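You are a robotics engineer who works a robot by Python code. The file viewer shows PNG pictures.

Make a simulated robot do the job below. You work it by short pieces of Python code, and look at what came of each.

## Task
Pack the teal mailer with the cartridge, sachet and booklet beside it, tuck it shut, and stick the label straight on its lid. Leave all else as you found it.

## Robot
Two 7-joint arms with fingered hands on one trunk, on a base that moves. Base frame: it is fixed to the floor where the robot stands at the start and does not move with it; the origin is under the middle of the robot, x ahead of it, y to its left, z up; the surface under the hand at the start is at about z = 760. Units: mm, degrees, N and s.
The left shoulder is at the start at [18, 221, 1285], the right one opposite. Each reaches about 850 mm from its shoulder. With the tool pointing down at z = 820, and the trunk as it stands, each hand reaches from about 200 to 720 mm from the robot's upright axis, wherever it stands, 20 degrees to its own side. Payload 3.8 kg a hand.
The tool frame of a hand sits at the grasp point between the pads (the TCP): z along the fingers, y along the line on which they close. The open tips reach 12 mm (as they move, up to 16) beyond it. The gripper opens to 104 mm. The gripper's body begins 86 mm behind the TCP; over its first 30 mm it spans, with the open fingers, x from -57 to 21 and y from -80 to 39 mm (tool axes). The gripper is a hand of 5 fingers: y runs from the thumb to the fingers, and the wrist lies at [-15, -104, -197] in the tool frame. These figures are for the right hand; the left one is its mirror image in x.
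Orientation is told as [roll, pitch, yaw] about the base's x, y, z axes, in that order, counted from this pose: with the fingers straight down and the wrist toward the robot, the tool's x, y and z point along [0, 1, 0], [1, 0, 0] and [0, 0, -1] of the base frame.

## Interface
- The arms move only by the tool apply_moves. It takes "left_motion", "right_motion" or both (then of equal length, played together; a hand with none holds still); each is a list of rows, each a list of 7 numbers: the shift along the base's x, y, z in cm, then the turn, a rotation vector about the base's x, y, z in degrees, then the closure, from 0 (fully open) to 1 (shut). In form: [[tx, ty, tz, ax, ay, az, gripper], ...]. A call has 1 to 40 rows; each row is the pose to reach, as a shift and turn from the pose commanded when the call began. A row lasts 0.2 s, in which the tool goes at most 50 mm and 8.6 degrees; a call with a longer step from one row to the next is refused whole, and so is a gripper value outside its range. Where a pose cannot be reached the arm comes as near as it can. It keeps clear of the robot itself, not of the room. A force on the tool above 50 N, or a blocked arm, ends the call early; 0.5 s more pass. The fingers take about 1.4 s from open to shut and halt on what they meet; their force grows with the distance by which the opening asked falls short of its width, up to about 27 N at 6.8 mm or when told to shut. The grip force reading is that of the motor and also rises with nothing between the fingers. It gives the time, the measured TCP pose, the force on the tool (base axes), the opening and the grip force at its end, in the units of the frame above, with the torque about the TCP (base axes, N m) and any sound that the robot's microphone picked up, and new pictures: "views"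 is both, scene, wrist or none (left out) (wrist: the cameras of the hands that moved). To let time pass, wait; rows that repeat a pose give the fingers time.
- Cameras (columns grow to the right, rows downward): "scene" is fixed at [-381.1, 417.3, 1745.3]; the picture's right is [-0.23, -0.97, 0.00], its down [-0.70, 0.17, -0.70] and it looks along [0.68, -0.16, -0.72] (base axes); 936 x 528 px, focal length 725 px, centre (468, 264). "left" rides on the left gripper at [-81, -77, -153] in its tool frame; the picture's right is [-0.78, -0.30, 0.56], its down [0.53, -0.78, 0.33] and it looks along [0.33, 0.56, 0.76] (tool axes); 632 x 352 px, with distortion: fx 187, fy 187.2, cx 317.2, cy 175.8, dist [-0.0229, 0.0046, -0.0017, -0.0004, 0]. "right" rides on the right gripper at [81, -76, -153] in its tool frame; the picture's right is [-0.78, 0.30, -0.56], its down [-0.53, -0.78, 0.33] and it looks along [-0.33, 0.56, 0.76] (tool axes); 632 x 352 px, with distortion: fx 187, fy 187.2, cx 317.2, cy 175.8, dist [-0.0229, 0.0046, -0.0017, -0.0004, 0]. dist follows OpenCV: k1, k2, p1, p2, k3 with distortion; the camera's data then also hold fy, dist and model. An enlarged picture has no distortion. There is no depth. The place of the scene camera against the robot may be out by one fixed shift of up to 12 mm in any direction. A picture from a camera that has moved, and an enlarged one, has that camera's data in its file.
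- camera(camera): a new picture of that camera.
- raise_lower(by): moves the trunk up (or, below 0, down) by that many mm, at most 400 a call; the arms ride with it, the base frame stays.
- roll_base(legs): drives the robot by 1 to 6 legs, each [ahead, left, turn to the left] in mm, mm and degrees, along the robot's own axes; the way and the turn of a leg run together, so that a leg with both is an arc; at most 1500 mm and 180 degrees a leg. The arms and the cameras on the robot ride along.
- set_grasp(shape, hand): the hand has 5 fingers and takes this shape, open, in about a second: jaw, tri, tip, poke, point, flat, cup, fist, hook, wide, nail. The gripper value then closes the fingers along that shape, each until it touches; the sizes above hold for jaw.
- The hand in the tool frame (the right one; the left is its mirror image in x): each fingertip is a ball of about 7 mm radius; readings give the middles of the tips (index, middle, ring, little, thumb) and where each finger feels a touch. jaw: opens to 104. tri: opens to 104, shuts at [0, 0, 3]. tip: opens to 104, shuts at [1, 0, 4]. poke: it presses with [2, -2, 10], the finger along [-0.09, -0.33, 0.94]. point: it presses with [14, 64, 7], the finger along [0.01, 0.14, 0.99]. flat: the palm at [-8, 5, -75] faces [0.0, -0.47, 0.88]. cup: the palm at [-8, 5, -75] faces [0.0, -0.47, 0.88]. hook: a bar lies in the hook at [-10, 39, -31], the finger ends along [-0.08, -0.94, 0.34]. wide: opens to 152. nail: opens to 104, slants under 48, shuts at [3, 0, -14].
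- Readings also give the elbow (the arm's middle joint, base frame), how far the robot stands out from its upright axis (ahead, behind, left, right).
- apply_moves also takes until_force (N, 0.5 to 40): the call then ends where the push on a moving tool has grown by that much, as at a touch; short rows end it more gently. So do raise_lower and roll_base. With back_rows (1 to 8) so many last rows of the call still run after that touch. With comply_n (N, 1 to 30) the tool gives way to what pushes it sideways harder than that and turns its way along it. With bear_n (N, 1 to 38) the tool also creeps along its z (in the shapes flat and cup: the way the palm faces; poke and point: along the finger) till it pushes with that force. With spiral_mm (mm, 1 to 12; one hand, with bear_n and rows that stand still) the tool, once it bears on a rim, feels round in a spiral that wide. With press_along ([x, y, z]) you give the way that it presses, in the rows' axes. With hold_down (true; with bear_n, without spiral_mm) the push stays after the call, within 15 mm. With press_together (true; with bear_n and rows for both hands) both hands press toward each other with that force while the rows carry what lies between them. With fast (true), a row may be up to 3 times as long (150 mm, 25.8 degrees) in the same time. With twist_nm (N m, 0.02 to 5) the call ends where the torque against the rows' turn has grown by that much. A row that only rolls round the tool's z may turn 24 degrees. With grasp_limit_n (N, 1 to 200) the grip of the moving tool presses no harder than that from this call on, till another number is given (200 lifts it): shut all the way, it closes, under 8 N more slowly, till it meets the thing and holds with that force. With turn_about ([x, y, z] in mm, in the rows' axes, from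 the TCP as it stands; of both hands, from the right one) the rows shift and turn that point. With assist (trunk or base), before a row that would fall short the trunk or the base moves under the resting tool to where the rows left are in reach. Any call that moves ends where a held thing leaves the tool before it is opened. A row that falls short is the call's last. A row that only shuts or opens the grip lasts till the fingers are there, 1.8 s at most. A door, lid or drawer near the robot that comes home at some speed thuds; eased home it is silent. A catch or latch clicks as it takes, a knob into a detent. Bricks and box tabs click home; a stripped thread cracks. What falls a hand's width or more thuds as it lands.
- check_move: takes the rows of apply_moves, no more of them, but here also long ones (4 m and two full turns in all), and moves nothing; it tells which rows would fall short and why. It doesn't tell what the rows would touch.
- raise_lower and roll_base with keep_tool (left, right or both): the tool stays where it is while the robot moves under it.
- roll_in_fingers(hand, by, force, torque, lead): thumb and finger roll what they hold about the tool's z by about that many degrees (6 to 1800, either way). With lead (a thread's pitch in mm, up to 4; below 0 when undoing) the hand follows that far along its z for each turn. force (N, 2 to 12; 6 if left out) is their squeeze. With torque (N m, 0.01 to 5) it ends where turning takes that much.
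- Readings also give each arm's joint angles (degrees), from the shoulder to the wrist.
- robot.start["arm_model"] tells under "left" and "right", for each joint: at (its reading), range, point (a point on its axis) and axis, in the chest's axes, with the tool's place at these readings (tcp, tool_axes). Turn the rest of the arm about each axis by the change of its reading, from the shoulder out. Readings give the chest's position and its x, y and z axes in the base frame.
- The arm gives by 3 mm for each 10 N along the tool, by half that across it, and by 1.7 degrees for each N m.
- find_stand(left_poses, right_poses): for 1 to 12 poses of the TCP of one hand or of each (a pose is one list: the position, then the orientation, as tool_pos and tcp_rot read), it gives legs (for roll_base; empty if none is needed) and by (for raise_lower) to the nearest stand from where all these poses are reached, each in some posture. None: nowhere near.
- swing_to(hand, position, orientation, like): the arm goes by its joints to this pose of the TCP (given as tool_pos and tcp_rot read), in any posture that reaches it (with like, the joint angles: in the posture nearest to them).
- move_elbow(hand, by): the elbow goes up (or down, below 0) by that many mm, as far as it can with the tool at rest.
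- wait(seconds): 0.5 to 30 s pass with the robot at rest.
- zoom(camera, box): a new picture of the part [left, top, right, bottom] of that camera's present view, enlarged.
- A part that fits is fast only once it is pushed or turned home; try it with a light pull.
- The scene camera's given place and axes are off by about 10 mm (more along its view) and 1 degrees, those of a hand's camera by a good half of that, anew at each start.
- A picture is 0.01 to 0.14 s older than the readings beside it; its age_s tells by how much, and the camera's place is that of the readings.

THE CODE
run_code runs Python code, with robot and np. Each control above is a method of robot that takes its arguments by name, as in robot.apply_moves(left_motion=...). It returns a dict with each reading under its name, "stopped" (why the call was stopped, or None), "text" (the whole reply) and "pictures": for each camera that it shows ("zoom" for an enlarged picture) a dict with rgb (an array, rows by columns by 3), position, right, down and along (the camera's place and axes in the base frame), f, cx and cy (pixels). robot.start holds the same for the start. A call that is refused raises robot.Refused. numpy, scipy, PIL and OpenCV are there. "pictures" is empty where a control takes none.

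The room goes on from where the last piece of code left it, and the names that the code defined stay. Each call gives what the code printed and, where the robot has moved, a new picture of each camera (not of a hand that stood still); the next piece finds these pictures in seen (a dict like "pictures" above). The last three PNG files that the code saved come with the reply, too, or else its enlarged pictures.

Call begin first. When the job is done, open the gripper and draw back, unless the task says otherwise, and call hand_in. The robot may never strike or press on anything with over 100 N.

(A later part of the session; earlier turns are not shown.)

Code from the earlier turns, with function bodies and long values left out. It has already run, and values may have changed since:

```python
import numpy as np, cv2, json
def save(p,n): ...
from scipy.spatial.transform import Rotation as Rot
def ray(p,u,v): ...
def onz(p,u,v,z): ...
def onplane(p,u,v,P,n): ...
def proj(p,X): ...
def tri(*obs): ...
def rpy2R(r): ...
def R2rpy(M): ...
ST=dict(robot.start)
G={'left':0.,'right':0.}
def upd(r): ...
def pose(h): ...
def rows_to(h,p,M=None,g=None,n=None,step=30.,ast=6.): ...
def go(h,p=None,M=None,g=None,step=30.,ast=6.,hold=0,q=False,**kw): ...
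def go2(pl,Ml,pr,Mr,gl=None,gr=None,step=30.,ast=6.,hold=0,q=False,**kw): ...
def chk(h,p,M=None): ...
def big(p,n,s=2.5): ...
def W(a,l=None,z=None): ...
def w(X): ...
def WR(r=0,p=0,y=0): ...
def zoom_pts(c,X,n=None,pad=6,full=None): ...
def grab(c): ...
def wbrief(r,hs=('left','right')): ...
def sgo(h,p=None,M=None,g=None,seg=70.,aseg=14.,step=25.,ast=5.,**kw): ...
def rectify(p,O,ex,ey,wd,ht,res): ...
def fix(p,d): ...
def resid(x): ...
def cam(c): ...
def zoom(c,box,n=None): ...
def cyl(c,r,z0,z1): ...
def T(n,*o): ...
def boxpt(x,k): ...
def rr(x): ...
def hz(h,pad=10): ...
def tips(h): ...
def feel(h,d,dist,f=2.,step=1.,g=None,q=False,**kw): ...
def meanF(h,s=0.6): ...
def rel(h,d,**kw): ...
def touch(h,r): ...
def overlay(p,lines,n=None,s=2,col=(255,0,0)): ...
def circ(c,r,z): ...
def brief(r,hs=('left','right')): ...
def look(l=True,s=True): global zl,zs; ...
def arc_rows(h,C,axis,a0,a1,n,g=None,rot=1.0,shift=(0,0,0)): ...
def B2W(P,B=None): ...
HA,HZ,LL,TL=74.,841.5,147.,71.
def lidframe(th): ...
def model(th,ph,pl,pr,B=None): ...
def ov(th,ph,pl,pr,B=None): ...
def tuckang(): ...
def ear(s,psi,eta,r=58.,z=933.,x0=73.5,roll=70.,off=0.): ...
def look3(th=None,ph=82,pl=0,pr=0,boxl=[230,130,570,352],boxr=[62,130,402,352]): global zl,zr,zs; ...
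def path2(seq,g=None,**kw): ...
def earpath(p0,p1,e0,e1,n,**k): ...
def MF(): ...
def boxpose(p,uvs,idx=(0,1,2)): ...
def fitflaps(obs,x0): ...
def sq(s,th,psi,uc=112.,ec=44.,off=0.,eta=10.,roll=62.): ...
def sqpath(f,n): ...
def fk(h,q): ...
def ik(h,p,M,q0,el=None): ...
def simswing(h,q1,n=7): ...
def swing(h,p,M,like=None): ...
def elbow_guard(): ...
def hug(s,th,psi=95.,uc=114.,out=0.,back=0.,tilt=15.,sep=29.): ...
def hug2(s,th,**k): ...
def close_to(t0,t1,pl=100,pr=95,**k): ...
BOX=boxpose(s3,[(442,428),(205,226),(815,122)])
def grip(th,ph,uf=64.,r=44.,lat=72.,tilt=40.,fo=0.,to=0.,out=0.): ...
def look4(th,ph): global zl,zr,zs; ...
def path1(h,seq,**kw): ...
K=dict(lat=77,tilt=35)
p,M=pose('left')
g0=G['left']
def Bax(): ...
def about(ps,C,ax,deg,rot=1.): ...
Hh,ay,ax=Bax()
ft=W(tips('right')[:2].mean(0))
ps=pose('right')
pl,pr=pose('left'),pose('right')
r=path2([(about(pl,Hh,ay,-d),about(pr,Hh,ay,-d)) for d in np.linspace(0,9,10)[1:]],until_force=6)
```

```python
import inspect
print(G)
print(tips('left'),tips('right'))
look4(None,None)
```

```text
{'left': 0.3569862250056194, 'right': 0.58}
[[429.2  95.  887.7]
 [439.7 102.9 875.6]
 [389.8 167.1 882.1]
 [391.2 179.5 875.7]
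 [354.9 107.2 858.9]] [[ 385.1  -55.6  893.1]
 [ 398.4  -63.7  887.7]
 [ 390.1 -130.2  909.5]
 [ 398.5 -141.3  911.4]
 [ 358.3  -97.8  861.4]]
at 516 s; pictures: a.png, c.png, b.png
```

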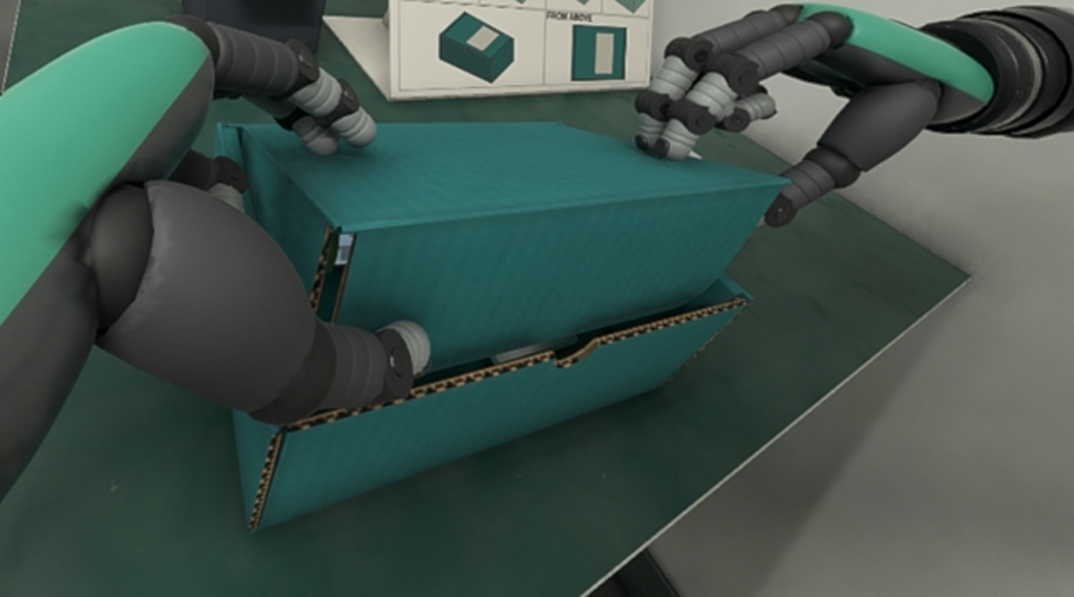

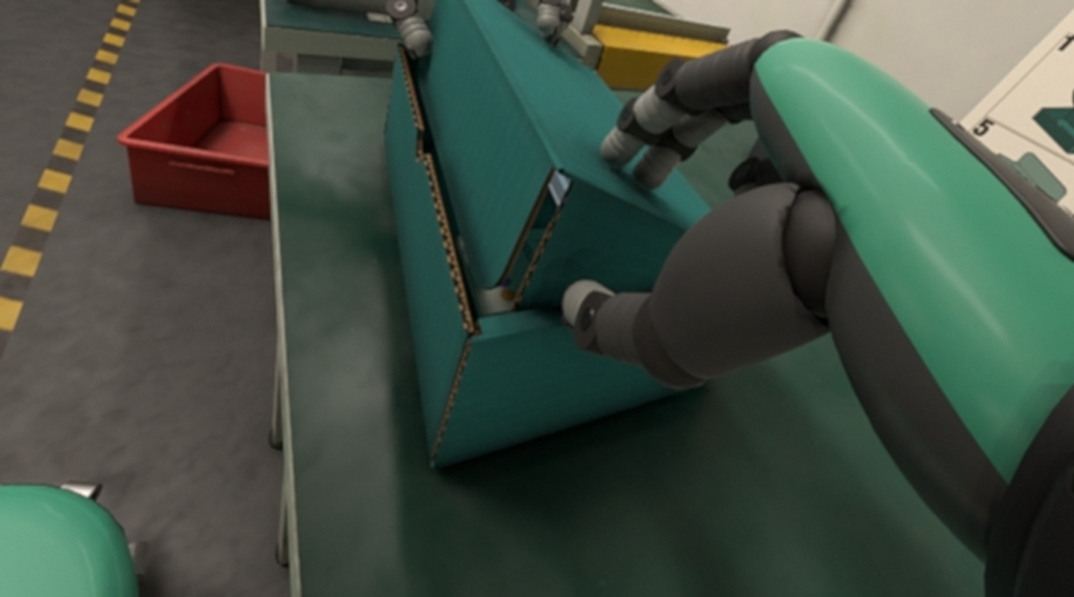

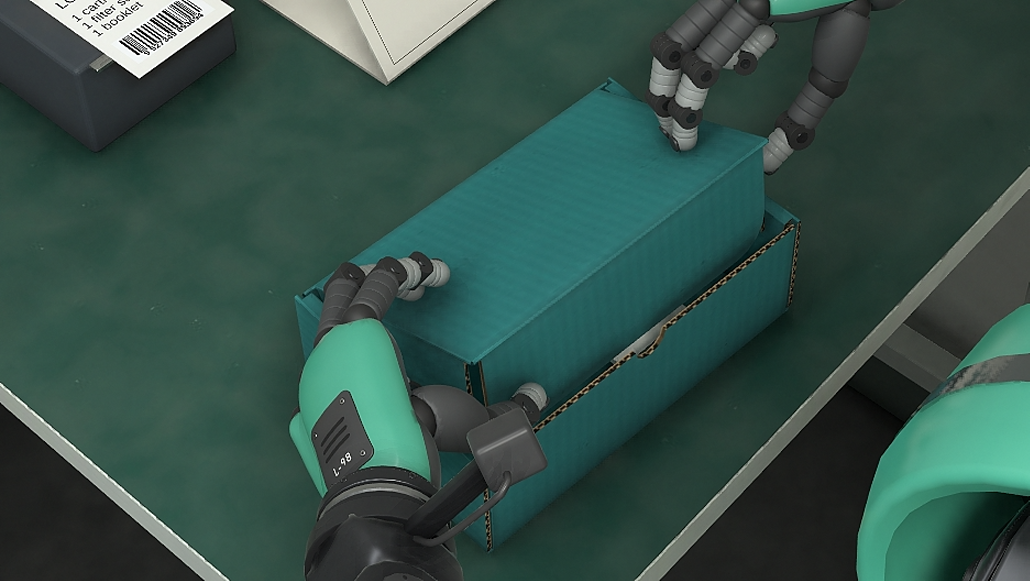

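```python
Hh,ay,ax=Bax()
MF()
p,M=about(pose('right'),Hh,ay,-2.0,rot=0.)
r=go('right',p,M,step=1.5,hold=1)
MF();print(touch('right',r),tips('right')[:2])
```

```text
mean F L [-1.1  0.6  3.4] R [ 0.3 -0.3  0.3]
t=517.0 stopped=None out=[501.0, 377.0, 436.0, 428.0]
 right W p=[373.5 -79.  875.9] rot=[ 23.  -31.4  47. ] F=[1.2 0.1 2.2] T=[ 0.04 -0.03 -0.01] open=43.3 gf=0.1 elb=[  -4. -332.  951.]
 left_touch: [None, [11.7, 43.4, 9.6], None, None, [1.3, -34.4, 4.1]]
 right_touch: [[8.8, 25.8, 9.0], [-3.6, 27.7, 11.8], None, None, None]
 mean F L [-1.3  0.9  1.3] R [ 1.  -0.2  1.8]
[array([381.4, -52.8, 885.3]), array([392.7, -55.8, 880. ]), None, None, None] [[383.2 -54.7 891. ]
 [398.  -61.7 885.4]]
at 518 s; pictures: scene
```

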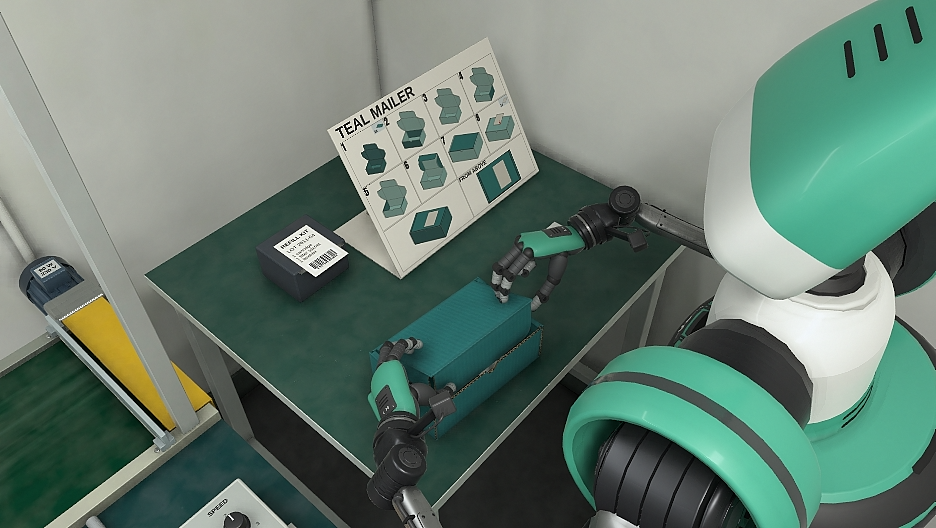

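```python
p,M=pose('left')
g0=G['left']
seq=[(p+W((0,0,7.*i/8)),M,g0-0.23*i/8) for i in range(1,9)]
seq+=[seq[-1]]
r=path1('left',seq)
MF();print(tips('left'),touch('left',r))
look4(None,None)
```

```text
t=521.2 stopped=None out=[504.0, 377.0, 439.0, 429.0]
 left W p=[394.  107.  878.3] rot=[-55.2 -15.6  -5.3] F=[-0.5  0.4  0.3] T=[ 0.    0.02 -0.03] open=88.1 gf=0.0 elb=[-31. 392. 958.]
 right W p=[373.6 -78.9 875.6] rot=[ 23.  -31.4  47.1] F=[ 0.3 -1.3  1.5] T=[ 0.03 -0.04 -0.01] open=43.5 gf=0.0 elb=[  -4. -336.  953.]
 right_touch: [None, [-3.6, 27.2, 11.4], None, None, None]
 mean F L [ 0.1 -0.1 -0. ] R [0.2 0.2 1.6]
[[442.8  94.  897.4]
 [447.6 103.3 883.3]
 [389.9 167.6 888.1]
 [391.  179.2 881.8]
 [343.5 110.2 862.7]] []
at 522 s; pictures: scene, left, a.png, c.png, b.png
```

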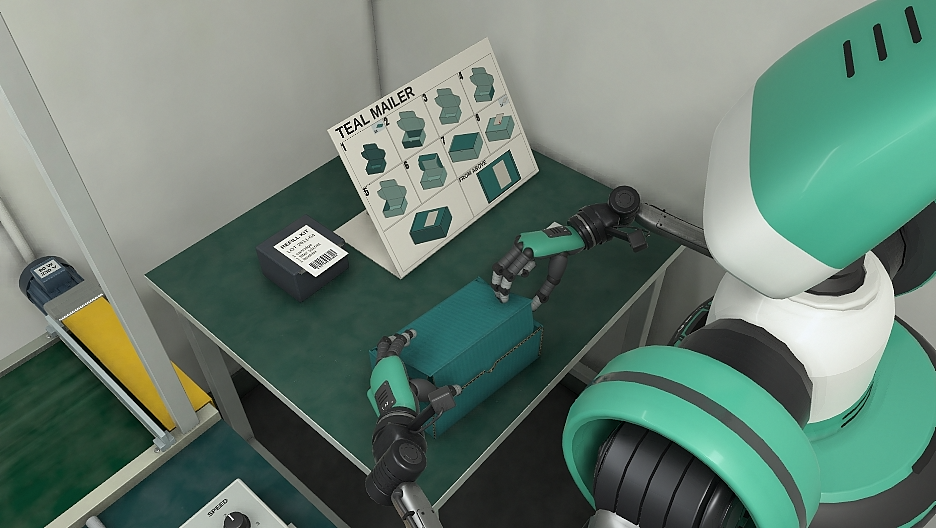

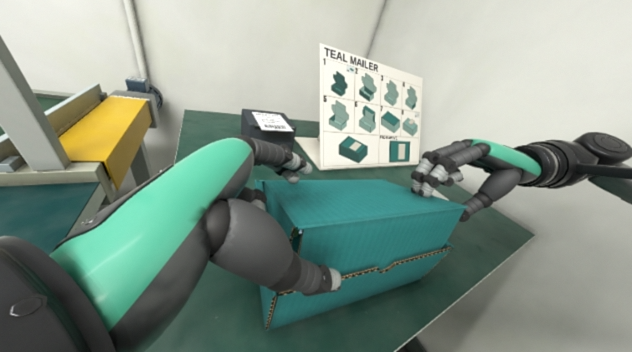

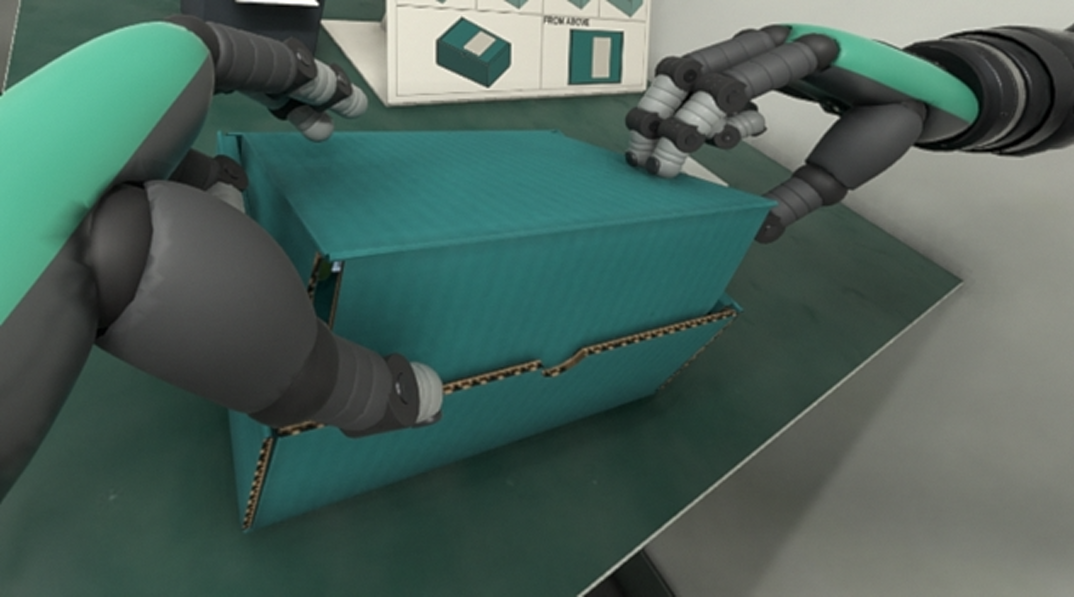

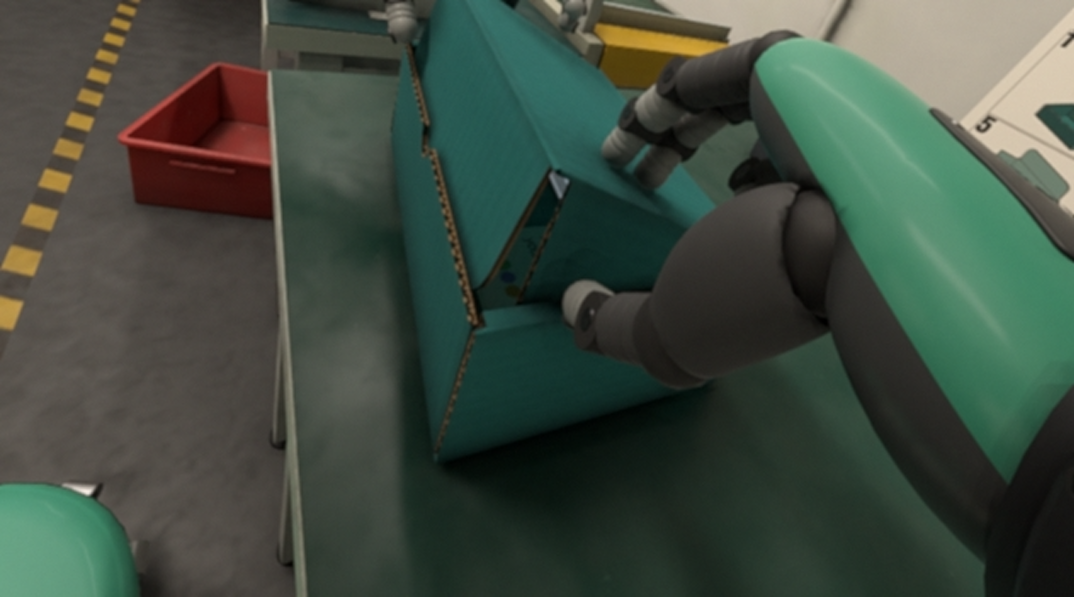

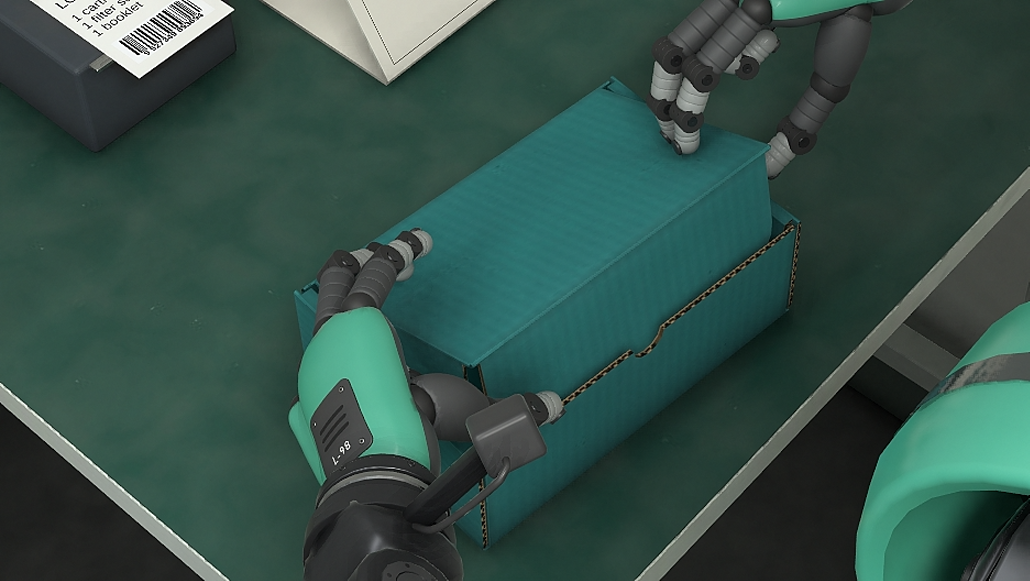

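```python
r=rel('left',(-4,25,12),step=10)
r=rel('left',(0,15,70),step=20)
print(ST['left_joints'] if 'left_joints' in ST else [k for k in ST if k.startswith('left')])
r=upd(robot.set_grasp(shape='poke',hand='left'));G['left']=0.
Mp=WR(-8,-19,-25)
pt=W(B2W([-42,25,940]))
print(w(pt))
print(robot.check_move(left_motion=rows_to('left',pt,Mp,step=40,ast=8))['text'])
```

```text
t=522.7 stopped=None out=[502.0, 377.0, 453.0, 428.0]
 left W p=[390.9 131.6 889.9] rot=[-55.2 -15.7  -5.3] F=[0.5 0.5 1. ] T=[-0.    0.01  0.01] open=88.1 gf=0.0 elb=[-37. 402. 963.]
 right_touch: [[9.7, 24.5, 9.1], [-3.8, 26.3, 11.7], None, None, None]
t=524.0 stopped=None out=[501.0, 377.0, 482.0, 428.0]
 left W p=[390.9 147.2 961. ] rot=[-55.2 -15.6  -5.3] F=[ 0.  -0.5 -0.8] T=[0.01 0.04 0.03] open=88.1 gf=0.0 elb=[-30. 431. 984.]
 right_touch: [[9.6, 24.0, 7.2], [-4.4, 26.7, 12.4], None, None, None]
['left_tool_pos', 'left_tcp_rot', 'left_wrist_force', 'left_torque', 'left_opening', 'left_grip_force', 'left_shape', 'left_fingertips', 'left_joint angles', 'left_elbow', "left joints allow a turn about the tool's z of", 'left_mean force', 'left_touch', 'left hand out of reach, approached as far as the arm can']
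[371.7  52.7 940. ]
every row is in reach
left fingertips at the last pose, as now bent (base frame): [[271.0, 263.0, 937.0], [246.0, 276.0, 980.0], [237.0, 291.0, 980.0], [232.0, 304.0, 983.0], [256.0, 255.0, 975.0]]
at 526 s; pictures: scene, left
```

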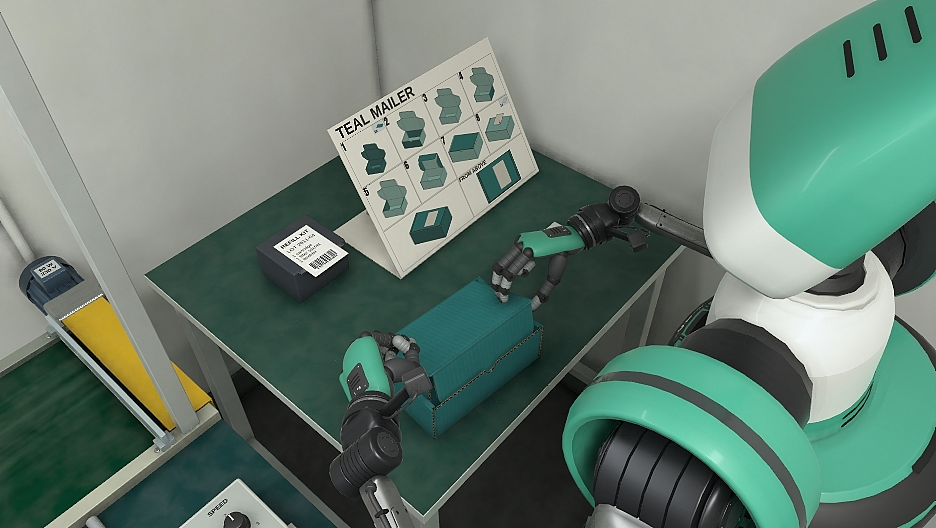

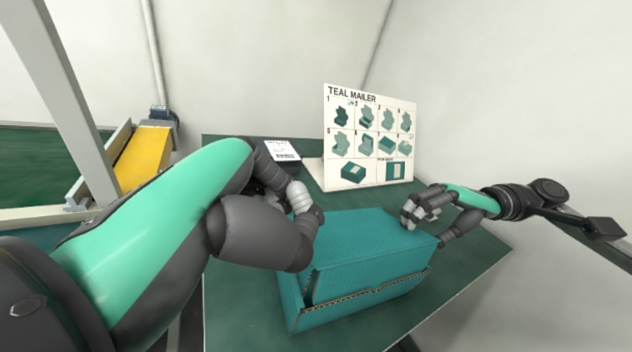

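```python
Mp=WR(-10,-19,-28)
pt=W(B2W([-50,15,925]))
r=sgo('left',pt,Mp)
print(ST['left_joint angles'],tips('left'))
r=feel('left',(0,0,-1),30,f=1.2,step=1.5)
MF();print(tips('left')[0],touch('left',r))
look4(None,None)
```

```text
t=530.1 stopped=None out=[472.0, 377.0, 423.0, 429.0]
 left W p=[362.3  45.4 924.7] rot=[-10.2 -19.4 -27.8] F=[-0.3  0.5  0.3] T=[-0.02 -0.02  0.01] open=0.2 gf=0.0 elb=[ 22. 384. 951.]
 right_touch: [[8.9, 25.7, 9.3], [-5.0, 28.1, 12.1], None, None, None]
[5.2, 30.4, -30.1, 134.9, 19.6, -59.4, 22.1] [[359.9  43.3 922.8]
 [353.6  69.3 964.3]
 [358.1  86.5 969.7]
 [360.4 100.1 973.2]
 [348.6  54.1 962.9]]
t=533.6 stopped=stopped in row 15 (left hand): the force on the tool changed by as much as was asked; the commanded pose now lies on the row's line, as far along as the tool got out=[472.0, 377.0, 423.0, 429.0]
 left W p=[363.5  43.9 906.4] rot=[-10.3 -19.4 -27.7] F=[-0.3 -0.4  0.1] T=[-0.02 -0.01  0.  ] open=0.2 gf=0.0 elb=[ 17. 382. 953.]
 mean F L [-0.1 -0.1  0. ] R [0.  0.2 0.1]
[362.3  40.4 904. ] []
at 534 s; pictures: scene, left, a.png, c.png, b.png
```

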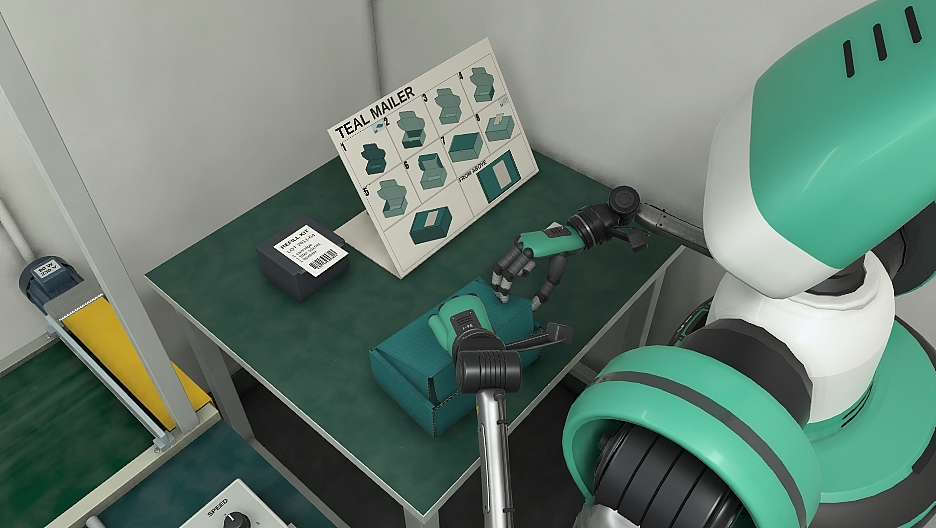

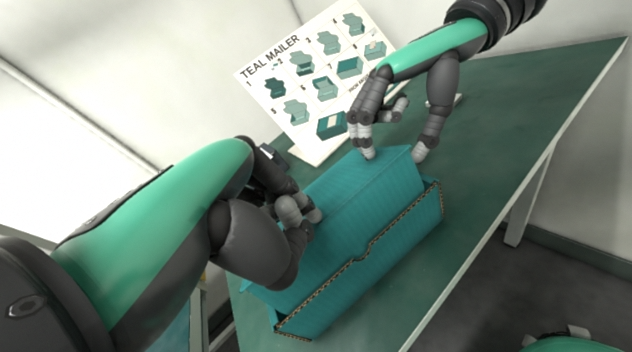

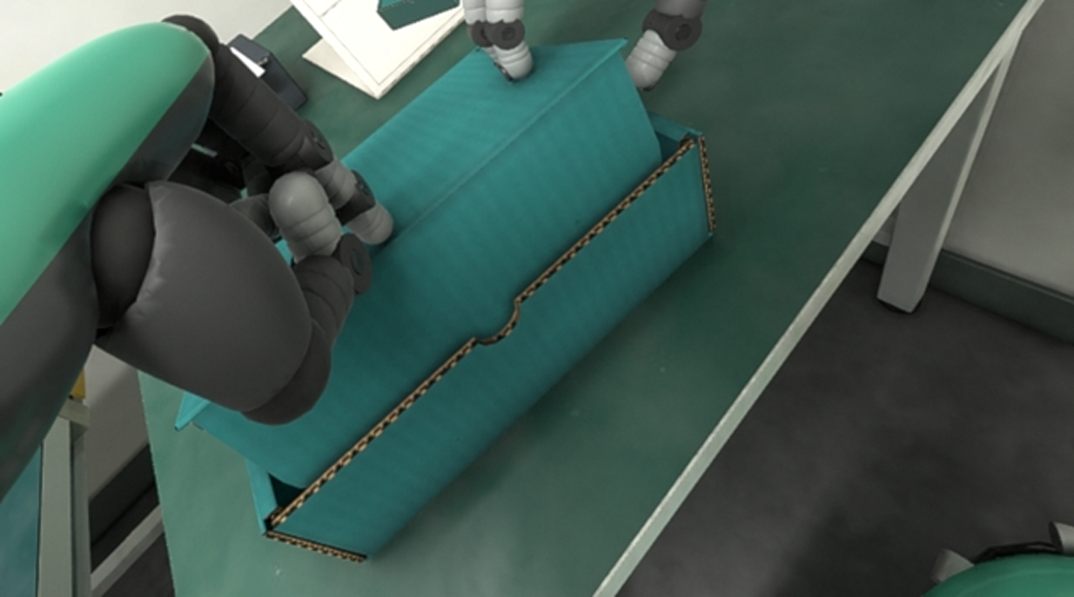

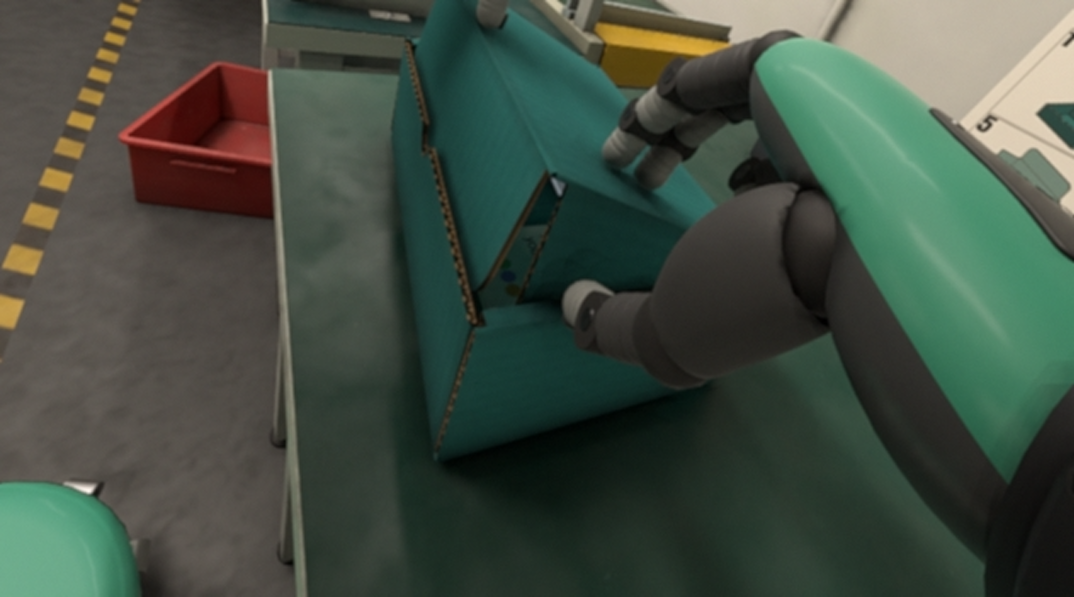

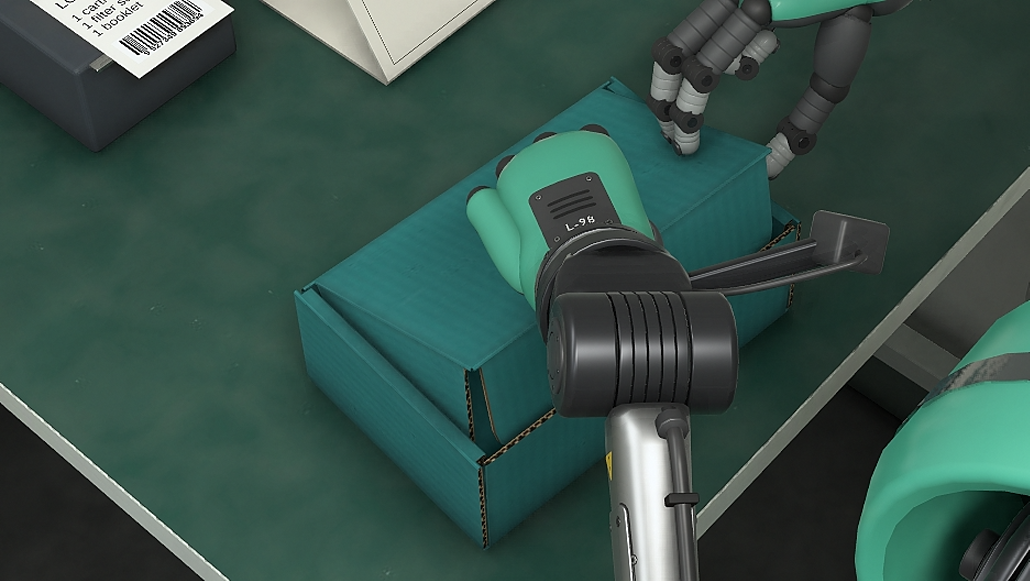

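```python
r=rel('right',(0,-14,14),step=8)
r=rel('right',(-10,-30,0),step=15);elbow_guard()
MF()
p,M=pose('left')
seq=[(about((p,M),Hh,ay,-d,rot=0.)[0]+W((0.15*d,0,0)),M,0.) for d in np.arange(1,15.1,1.)]
r=path1('left',seq,until_force=6)
print(r['text'][:900])
MF();print(tips('left')[0],touch('left',r))
look4(None,None)
```

```text
t=535.2 stopped=None out=[473.0, 377.0, 424.0, 437.0]
 right W p=[375.5 -93.4 888.9] rot=[ 23.  -31.4  47.1] F=[ 0.4 -0.1 -0.9] T=[-0.01 -0.   -0.04] open=43.2 gf=0.0 elb=[  -5. -341.  957.]
t=536.3 stopped=None out=[463.0, 377.0, 423.0, 446.0]
 right W p=[ 364.8 -124.3  889.6] rot=[ 23.  -31.4  47.1] F=[ 0.2 -0.1 -0.4] T=[0.01 0.02 0.  ] open=43.2 gf=0.0 elb=[ -17. -350.  961.]
 mean F L [-0.1 -0.3  0.2] R [-0.  -0.1 -0.2]
t=540.2 stopped=None out=[463.0, 377.0, 429.0, 446.0]
 left W p=[352.2  46.  873.1] rot=[-10.3 -19.4 -27.8] F=[-0.7 -0.7  1. ] T=[0.   0.04 0.  ] open=0.2 gf=0.0 elb=[ -3. 386. 951.]
 right W p=[ 364.7 -124.1  889.7] rot=[ 23.  -31.4  47.1] F=[ 0.2 -0.7 -0.2] T=[ 0.01 -0.01  0.01] open=43.2 gf=0.0 elb=[ -17. -350.  961.]
 left_touch: [[-1.8, -1.9, 7.8], None, None, None, None]
time: 540.2
left_tool_pos: [254.5, 247.8, 873.1]
left_tcp_rot: [-10.3, -19.4, 9.0]
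left_wrist_force: [-0.1, -1.0, 1.0]
left_torque: [-0.02, 0.03, 0.0]
left_opening: 0.2
left_grip_force: 0.0
left_shape: poke
left_fingertips: [[-2.3, 1.0, 3.8], [9.1, -4.6, -45.9], [25.0, -6.6, -55.3], [37.0, -9.5, -62.3], [-6.1, -2.5, -41.0]]
left_touch: [[-1.8, -1.9, 7.8], -, -, -, -]
left_joint angles: [-1.0, 31.4, -31.6, 130.7, 15.7, -49.9, 21.1]
left_elbow: [-233.8, 307.3, 950.7]
right_tool_pos: [366.4, 119.1, 889.7]
right_tcp_rot: [23.0, -31.4, 83.9]
right_wrist_force: [0.6, -0.4, -0.2]
right_torque: [0.01, 0.0, 0.01]
right_opening: 43.2
right_grip_force: 0.0
right_shape: tri
right_fingertips: [[8.4, 29.2, 3.1], [-9.4, 28.8, 3.8], [-25.3, -6.5, -54.4], [-36.8, -7.6, -62.4], [-0.1, -29.7, 2.2]]
right_joint angles: [-5.4, 32.0, 2.4, 110.2, 96.5, -62.9, -49.2]
right_elbow: [195.7, -290.7, 961.5]
left joi
 mean F L [-0.5 -0.4  1.6] R [-0.2 -0.2 -0.1]
[352.8  42.6 870.2] [array([351.4,  43. , 865.4]), None, None, None, None]
at 541 s; pictures: scene, right, left, a.png, c.png, b.png
```

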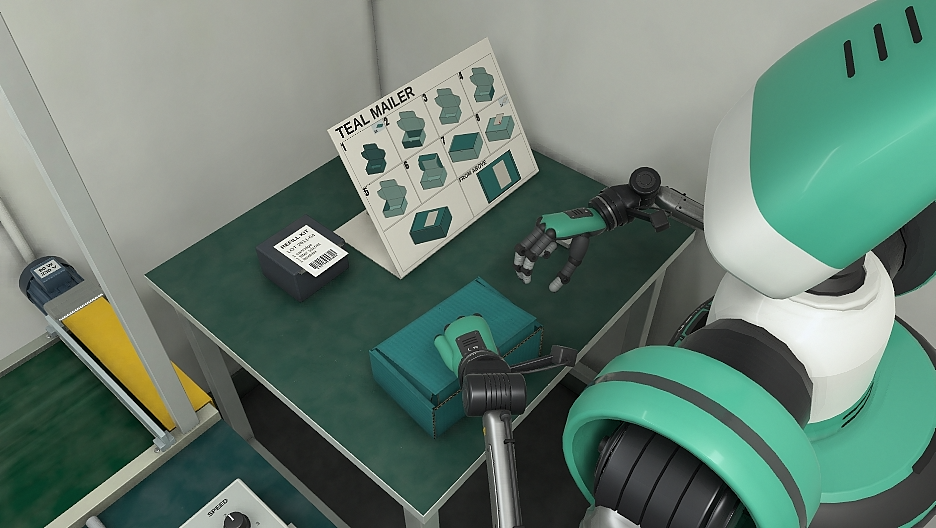

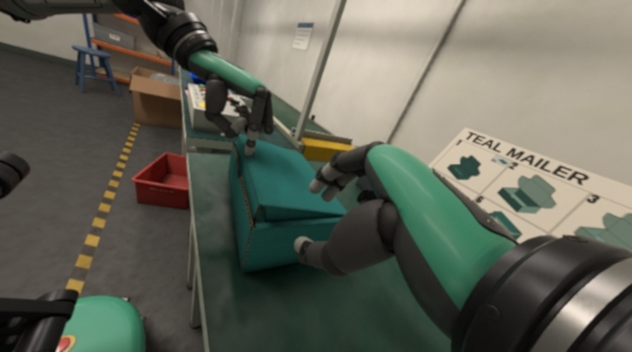

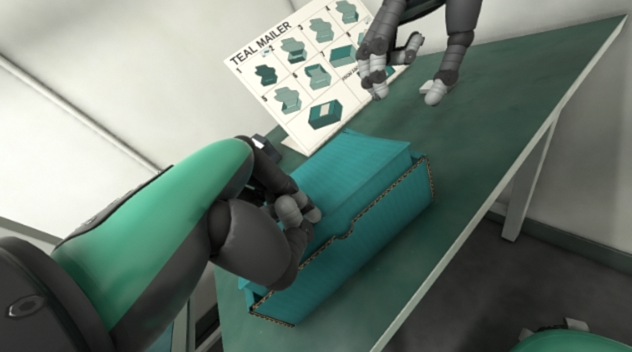

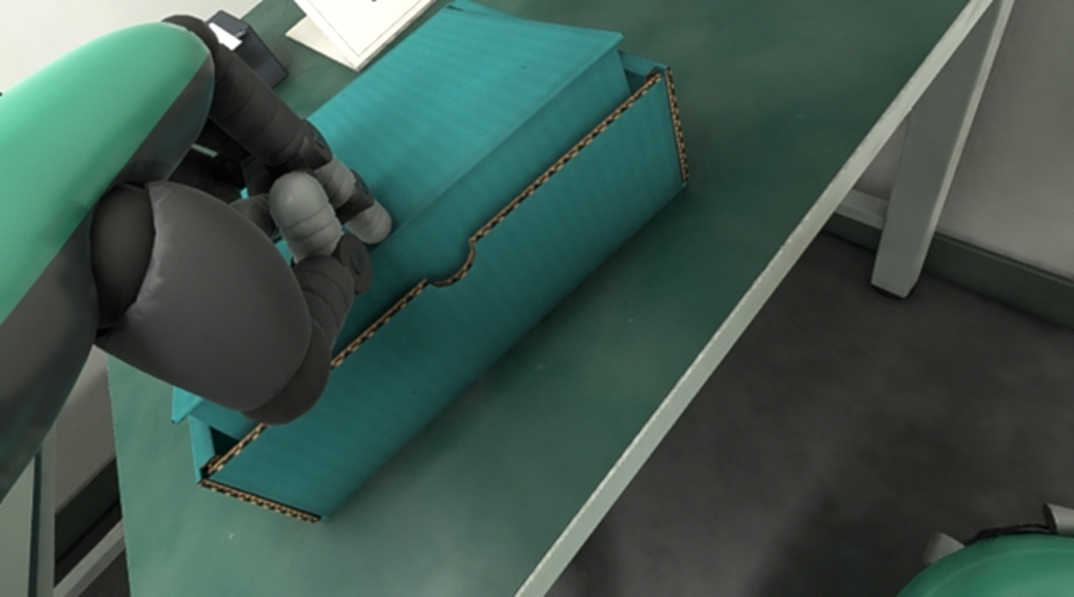

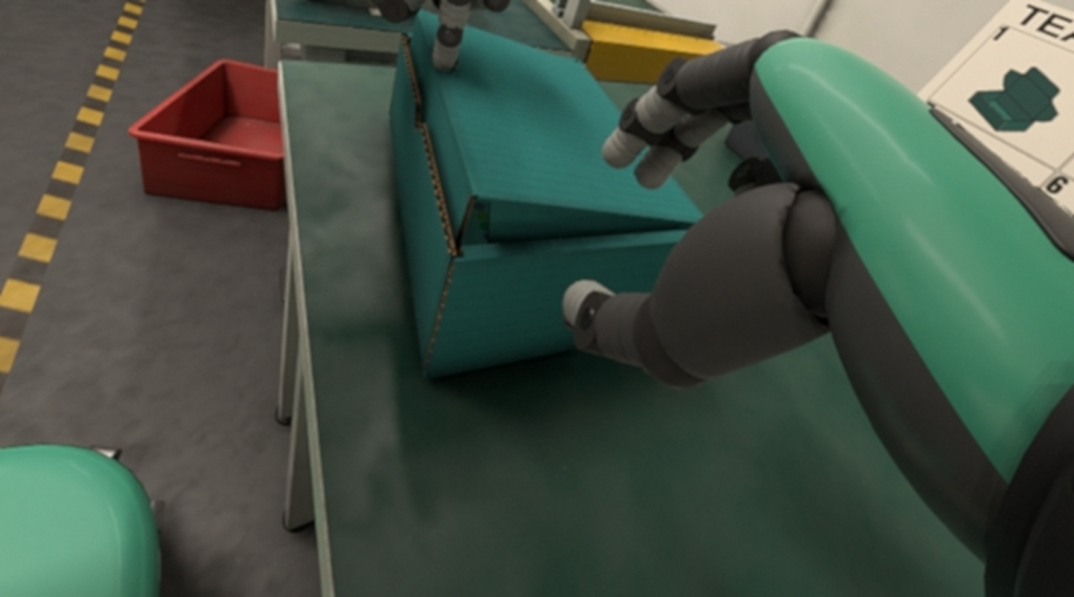

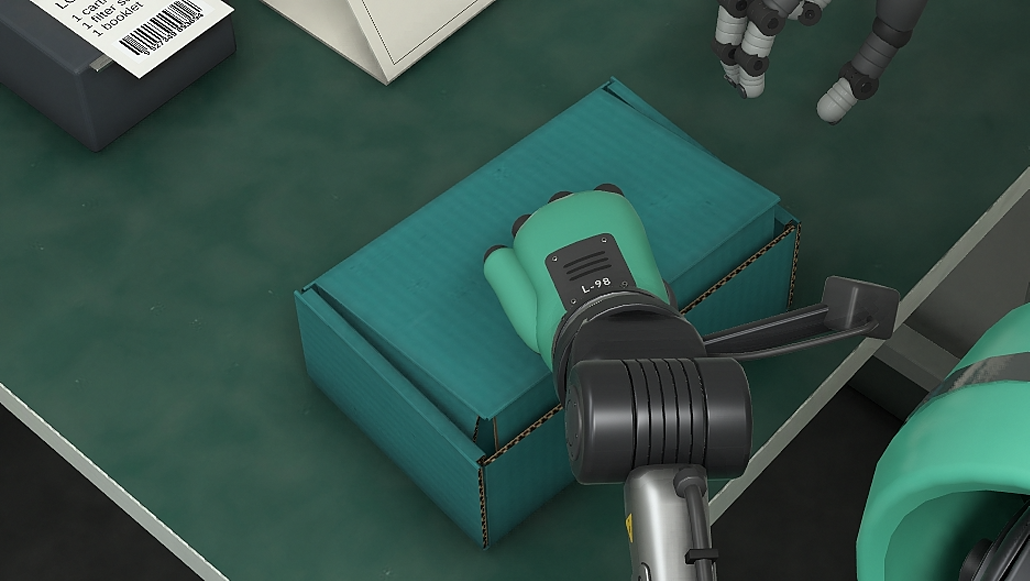

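```python
def snd(r):
    for ln in r['text'].split('\n'):
        if any(k in ln.lower() for k in ('sound','click','thud','crack','heard','microphone')): print('  SND',ln)
r=feel('left',(-0.05,0,-1),27,f=8,step=0.9);snd(r)
print([k for k in r.keys()])
MF();print(tips('left')[0],touch('left',r))
look4(None,None)
```

```text
t=547.2 stopped=None out=[463.0, 377.0, 429.0, 446.0]
 left W p=[351.7  45.4 845.3] rot=[-10.3 -19.4 -27.7] F=[ 0.1 -1.1  2.5] T=[-0.03 -0.01 -0.04] open=0.2 gf=0.2 elb=[-11. 385. 950.]
 left_touch: [[3.7, 2.9, 10.5], None, None, None, None]
['stopped', 'text', 'time', 'left_tool_pos', 'left_tcp_rot', 'left_wrist_force', 'left_torque', 'left_opening', 'left_grip_force', 'left_shape', 'left_fingertips', 'left_touch', 'left_joint angles', 'left_elbow', 'right_tool_pos', 'right_tcp_rot', 'right_wrist_force', 'right_torque', 'right_opening', 'right_grip_force', 'right_shape', 'right_fingertips', 'right_joint angles', 'right_elbow', "left joints allow a turn about the tool's z of", 'trunk travel left (down, up)', 'robot x, y, heading', 'stands out', 'chest position', 'chest axes', 'stops so far', 'pictures']
 mean F L [ 0.3 -0.7  2.6] R [ 0.2 -0.1 -0.1]
[352.1  41.8 842.5] [array([358.1,  44. , 835.9]), None, None, None, None]
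at 548 s; pictures: scene, left, a.png, c.png, b.png
```

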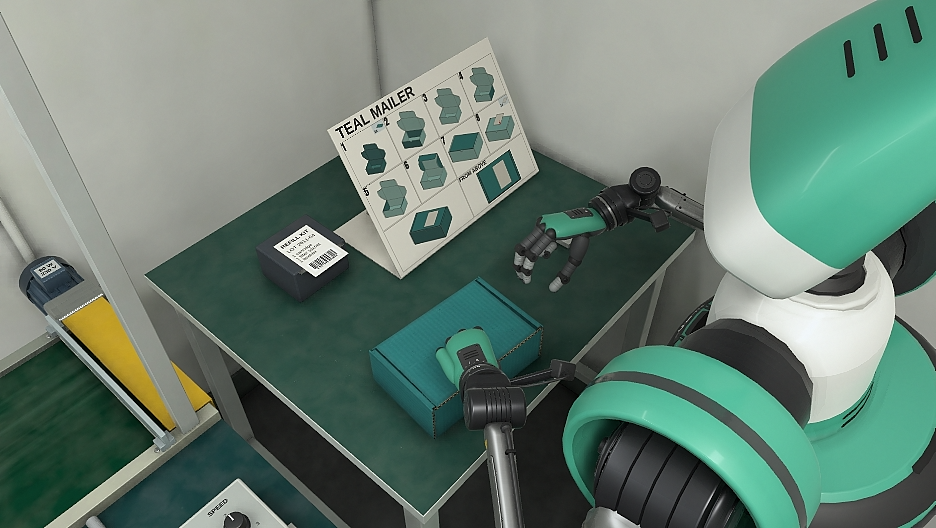

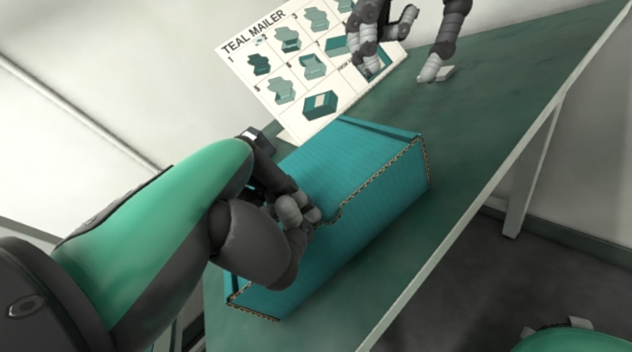

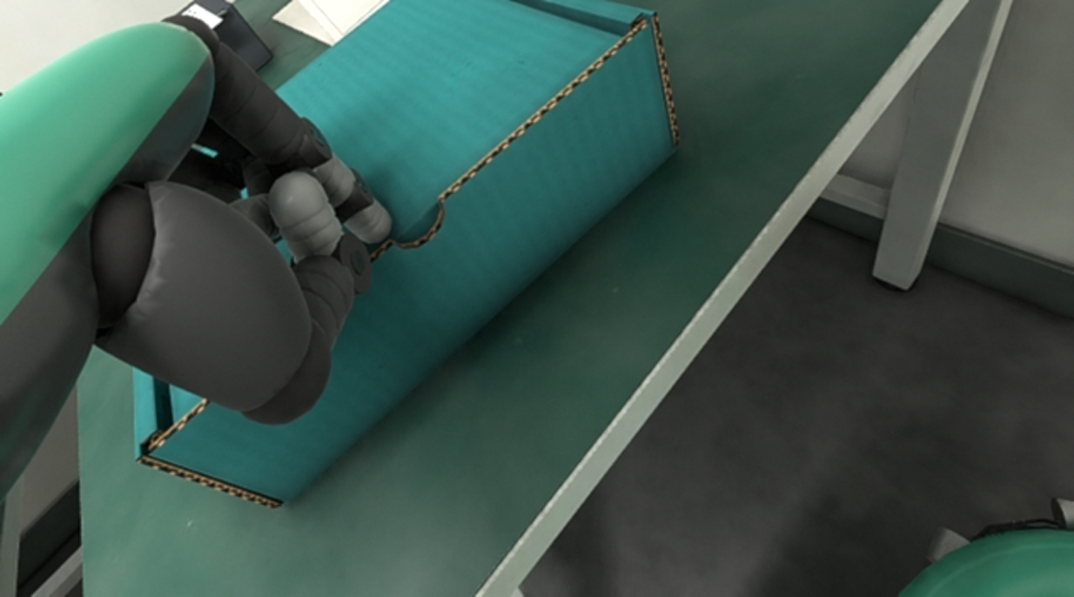

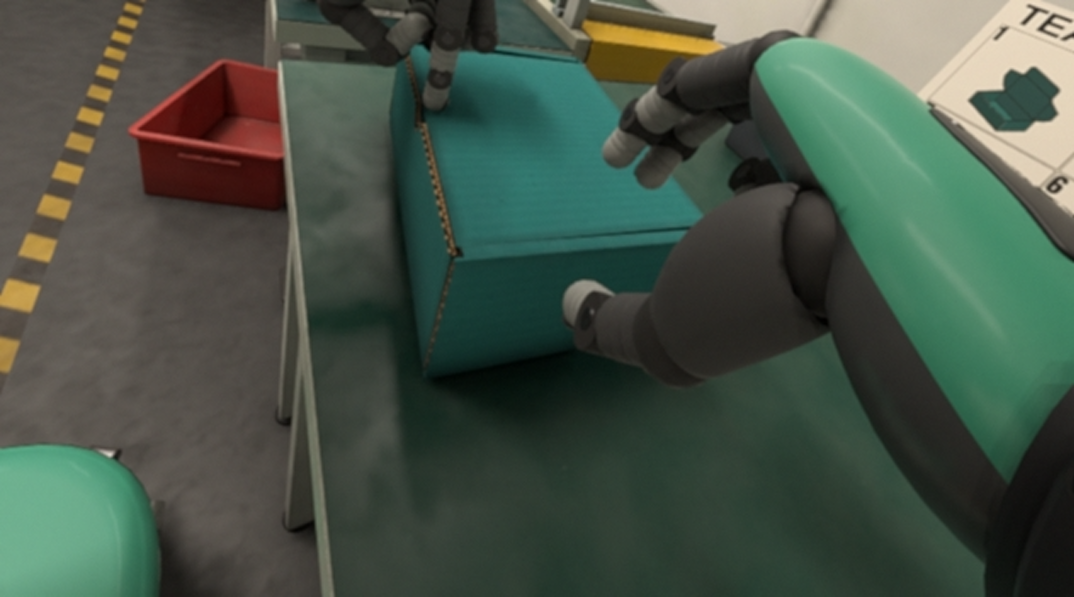

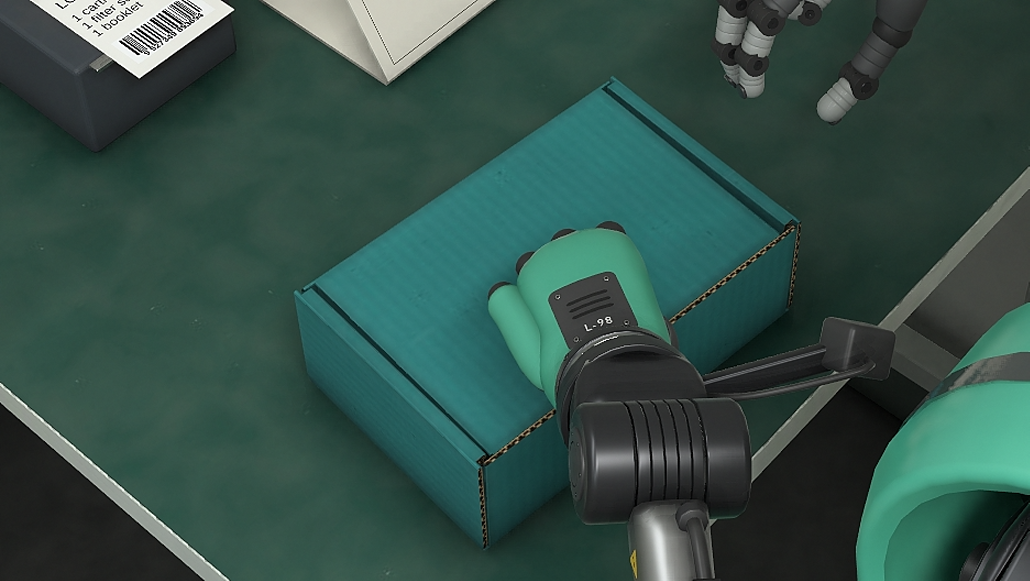

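```python
print(r['text'][-900:])
for i in range(3):
    r=feel('left',(0,0,-1),1.5,f=4,step=0.5);snd(r)
    F=meanF('left');print(F,tips('left')[0])
    if F[2]>5 or r['stopped']:break
```

```text
ft_touch: [[3.7, 2.9, 10.5], -, -, -, -]
left_joint angles: [-2.8, 31.2, -32.4, 127.1, 14.3, -44.9, 20.4]
left_elbow: [-239.3, 301.6, 950.4]
right_tool_pos: [366.5, 119.1, 889.7]
right_tcp_rot: [23.0, -31.4, 83.9]
right_wrist_force: [0.5, 0.1, 0.1]
right_torque: [-0.02, 0.06, -0.03]
right_opening: 43.2
right_grip_force: 0.1
right_shape: tri
right_fingertips: [[8.4, 29.2, 3.1], [-9.4, 28.8, 3.8], [-25.3, -6.5, -54.4], [-36.8, -7.6, -62.4], [-0.1, -29.7, 2.2]]
right_joint angles: [-5.4, 32.0, 2.4, 110.2, 96.5, -62.9, -49.2]
right_elbow: [195.7, -290.7, 961.5]
left joints allow a turn about the tool's z of: [290.0, -40.0]
trunk travel left (down, up): [-284.0, 172.0]
robot x, y, heading: [-43.3, 0.8, 36.5]
stands out: [463.0, 377.0, 429.0, 446.0]
chest position: [-49.2, -5.6, 1212.3]
chest axes: [[0.7987, 0.5965, -0.0793], [-0.5984, 0.8012, 0.0001], [0.0636, 0.0473, 0.9969]]
stops so far: 2
t=549.0 stopped=None out=[463.0, 377.0, 429.0, 446.0]
 left W p=[351.2  45.4 844.8] rot=[-10.3 -19.6 -27.7] F=[ 0.9 -1.   3.5] T=[-0.03 -0.08 -0.02] open=0.2 gf=0.1 elb=[-13. 384. 951.]
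 left_touch: [[2.3, 1.4, 9.0], None, None, None, None]
[ 1.  -0.6  3. ] [347.6  42.8 841.6]
t=551.1 stopped=stopped in row 3 (left hand): the force on the tool changed by as much as was asked; the commanded pose now lies on the row's line, as far along as the tool got out=[463.0, 377.0, 429.0, 446.0]
 left W p=[350.5  45.7 844.2] rot=[-10.2 -19.4 -27.8] F=[-0.2  0.2  1.8] T=[0.   0.02 0.03] open=0.2 gf=0.0 elb=[-13. 388. 950.]
 left_touch: [[1.9, 0.7, 8.4], None, None, None, None]
[-0.6 -0.1  2.2] [355.2  39.6 842.6]
at 552 s; pictures: scene
```

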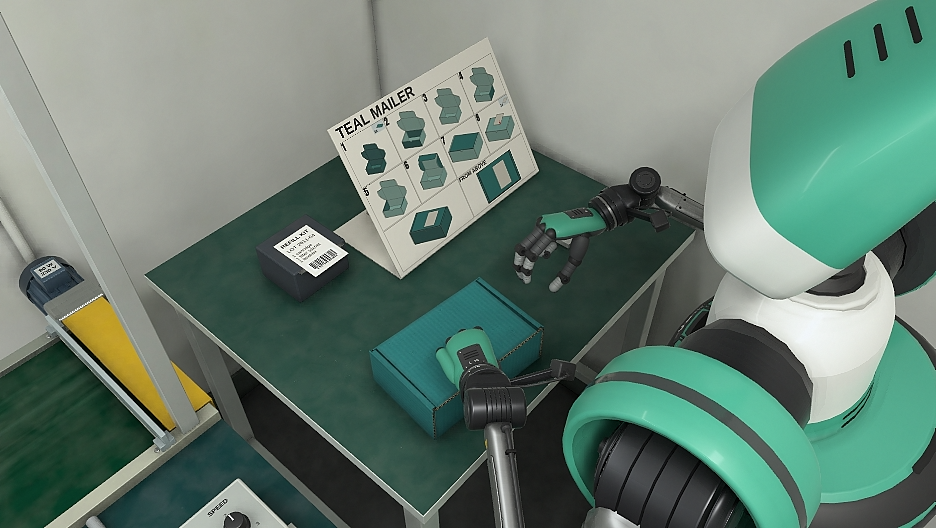

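```python
r=rel('left',(0,0,20),step=4);snd(r)
r=rel('left',(-20,130,70),step=25);snd(r)
r=upd(robot.wait(seconds=3));snd(r)
s3=zoom('scene',[330,260,570,450],'b.png')
zr=zoom('right',[190,100,400,300],'c.png')
```

```text
t=553.1 stopped=None out=[463.0, 377.0, 429.0, 446.0]
 left W p=[351.5  45.9 864.1] rot=[-10.3 -19.4 -27.7] F=[-0.1 -0.3  0.2] T=[-0.   -0.04 -0.01] open=0.2 gf=0.1 elb=[ -6. 383. 951.]
t=554.7 stopped=None out=[463.0, 377.0, 558.0, 445.0]
 left W p=[328.8 175.6 935.9] rot=[-10.1 -19.2 -27.8] F=[1.1 0.3 1. ] T=[-0.    0.01  0.02] open=0.2 gf=0.1 elb=[ -43.  501. 1072.]
at 558 s; pictures: scene, left, b.png, c.png
```

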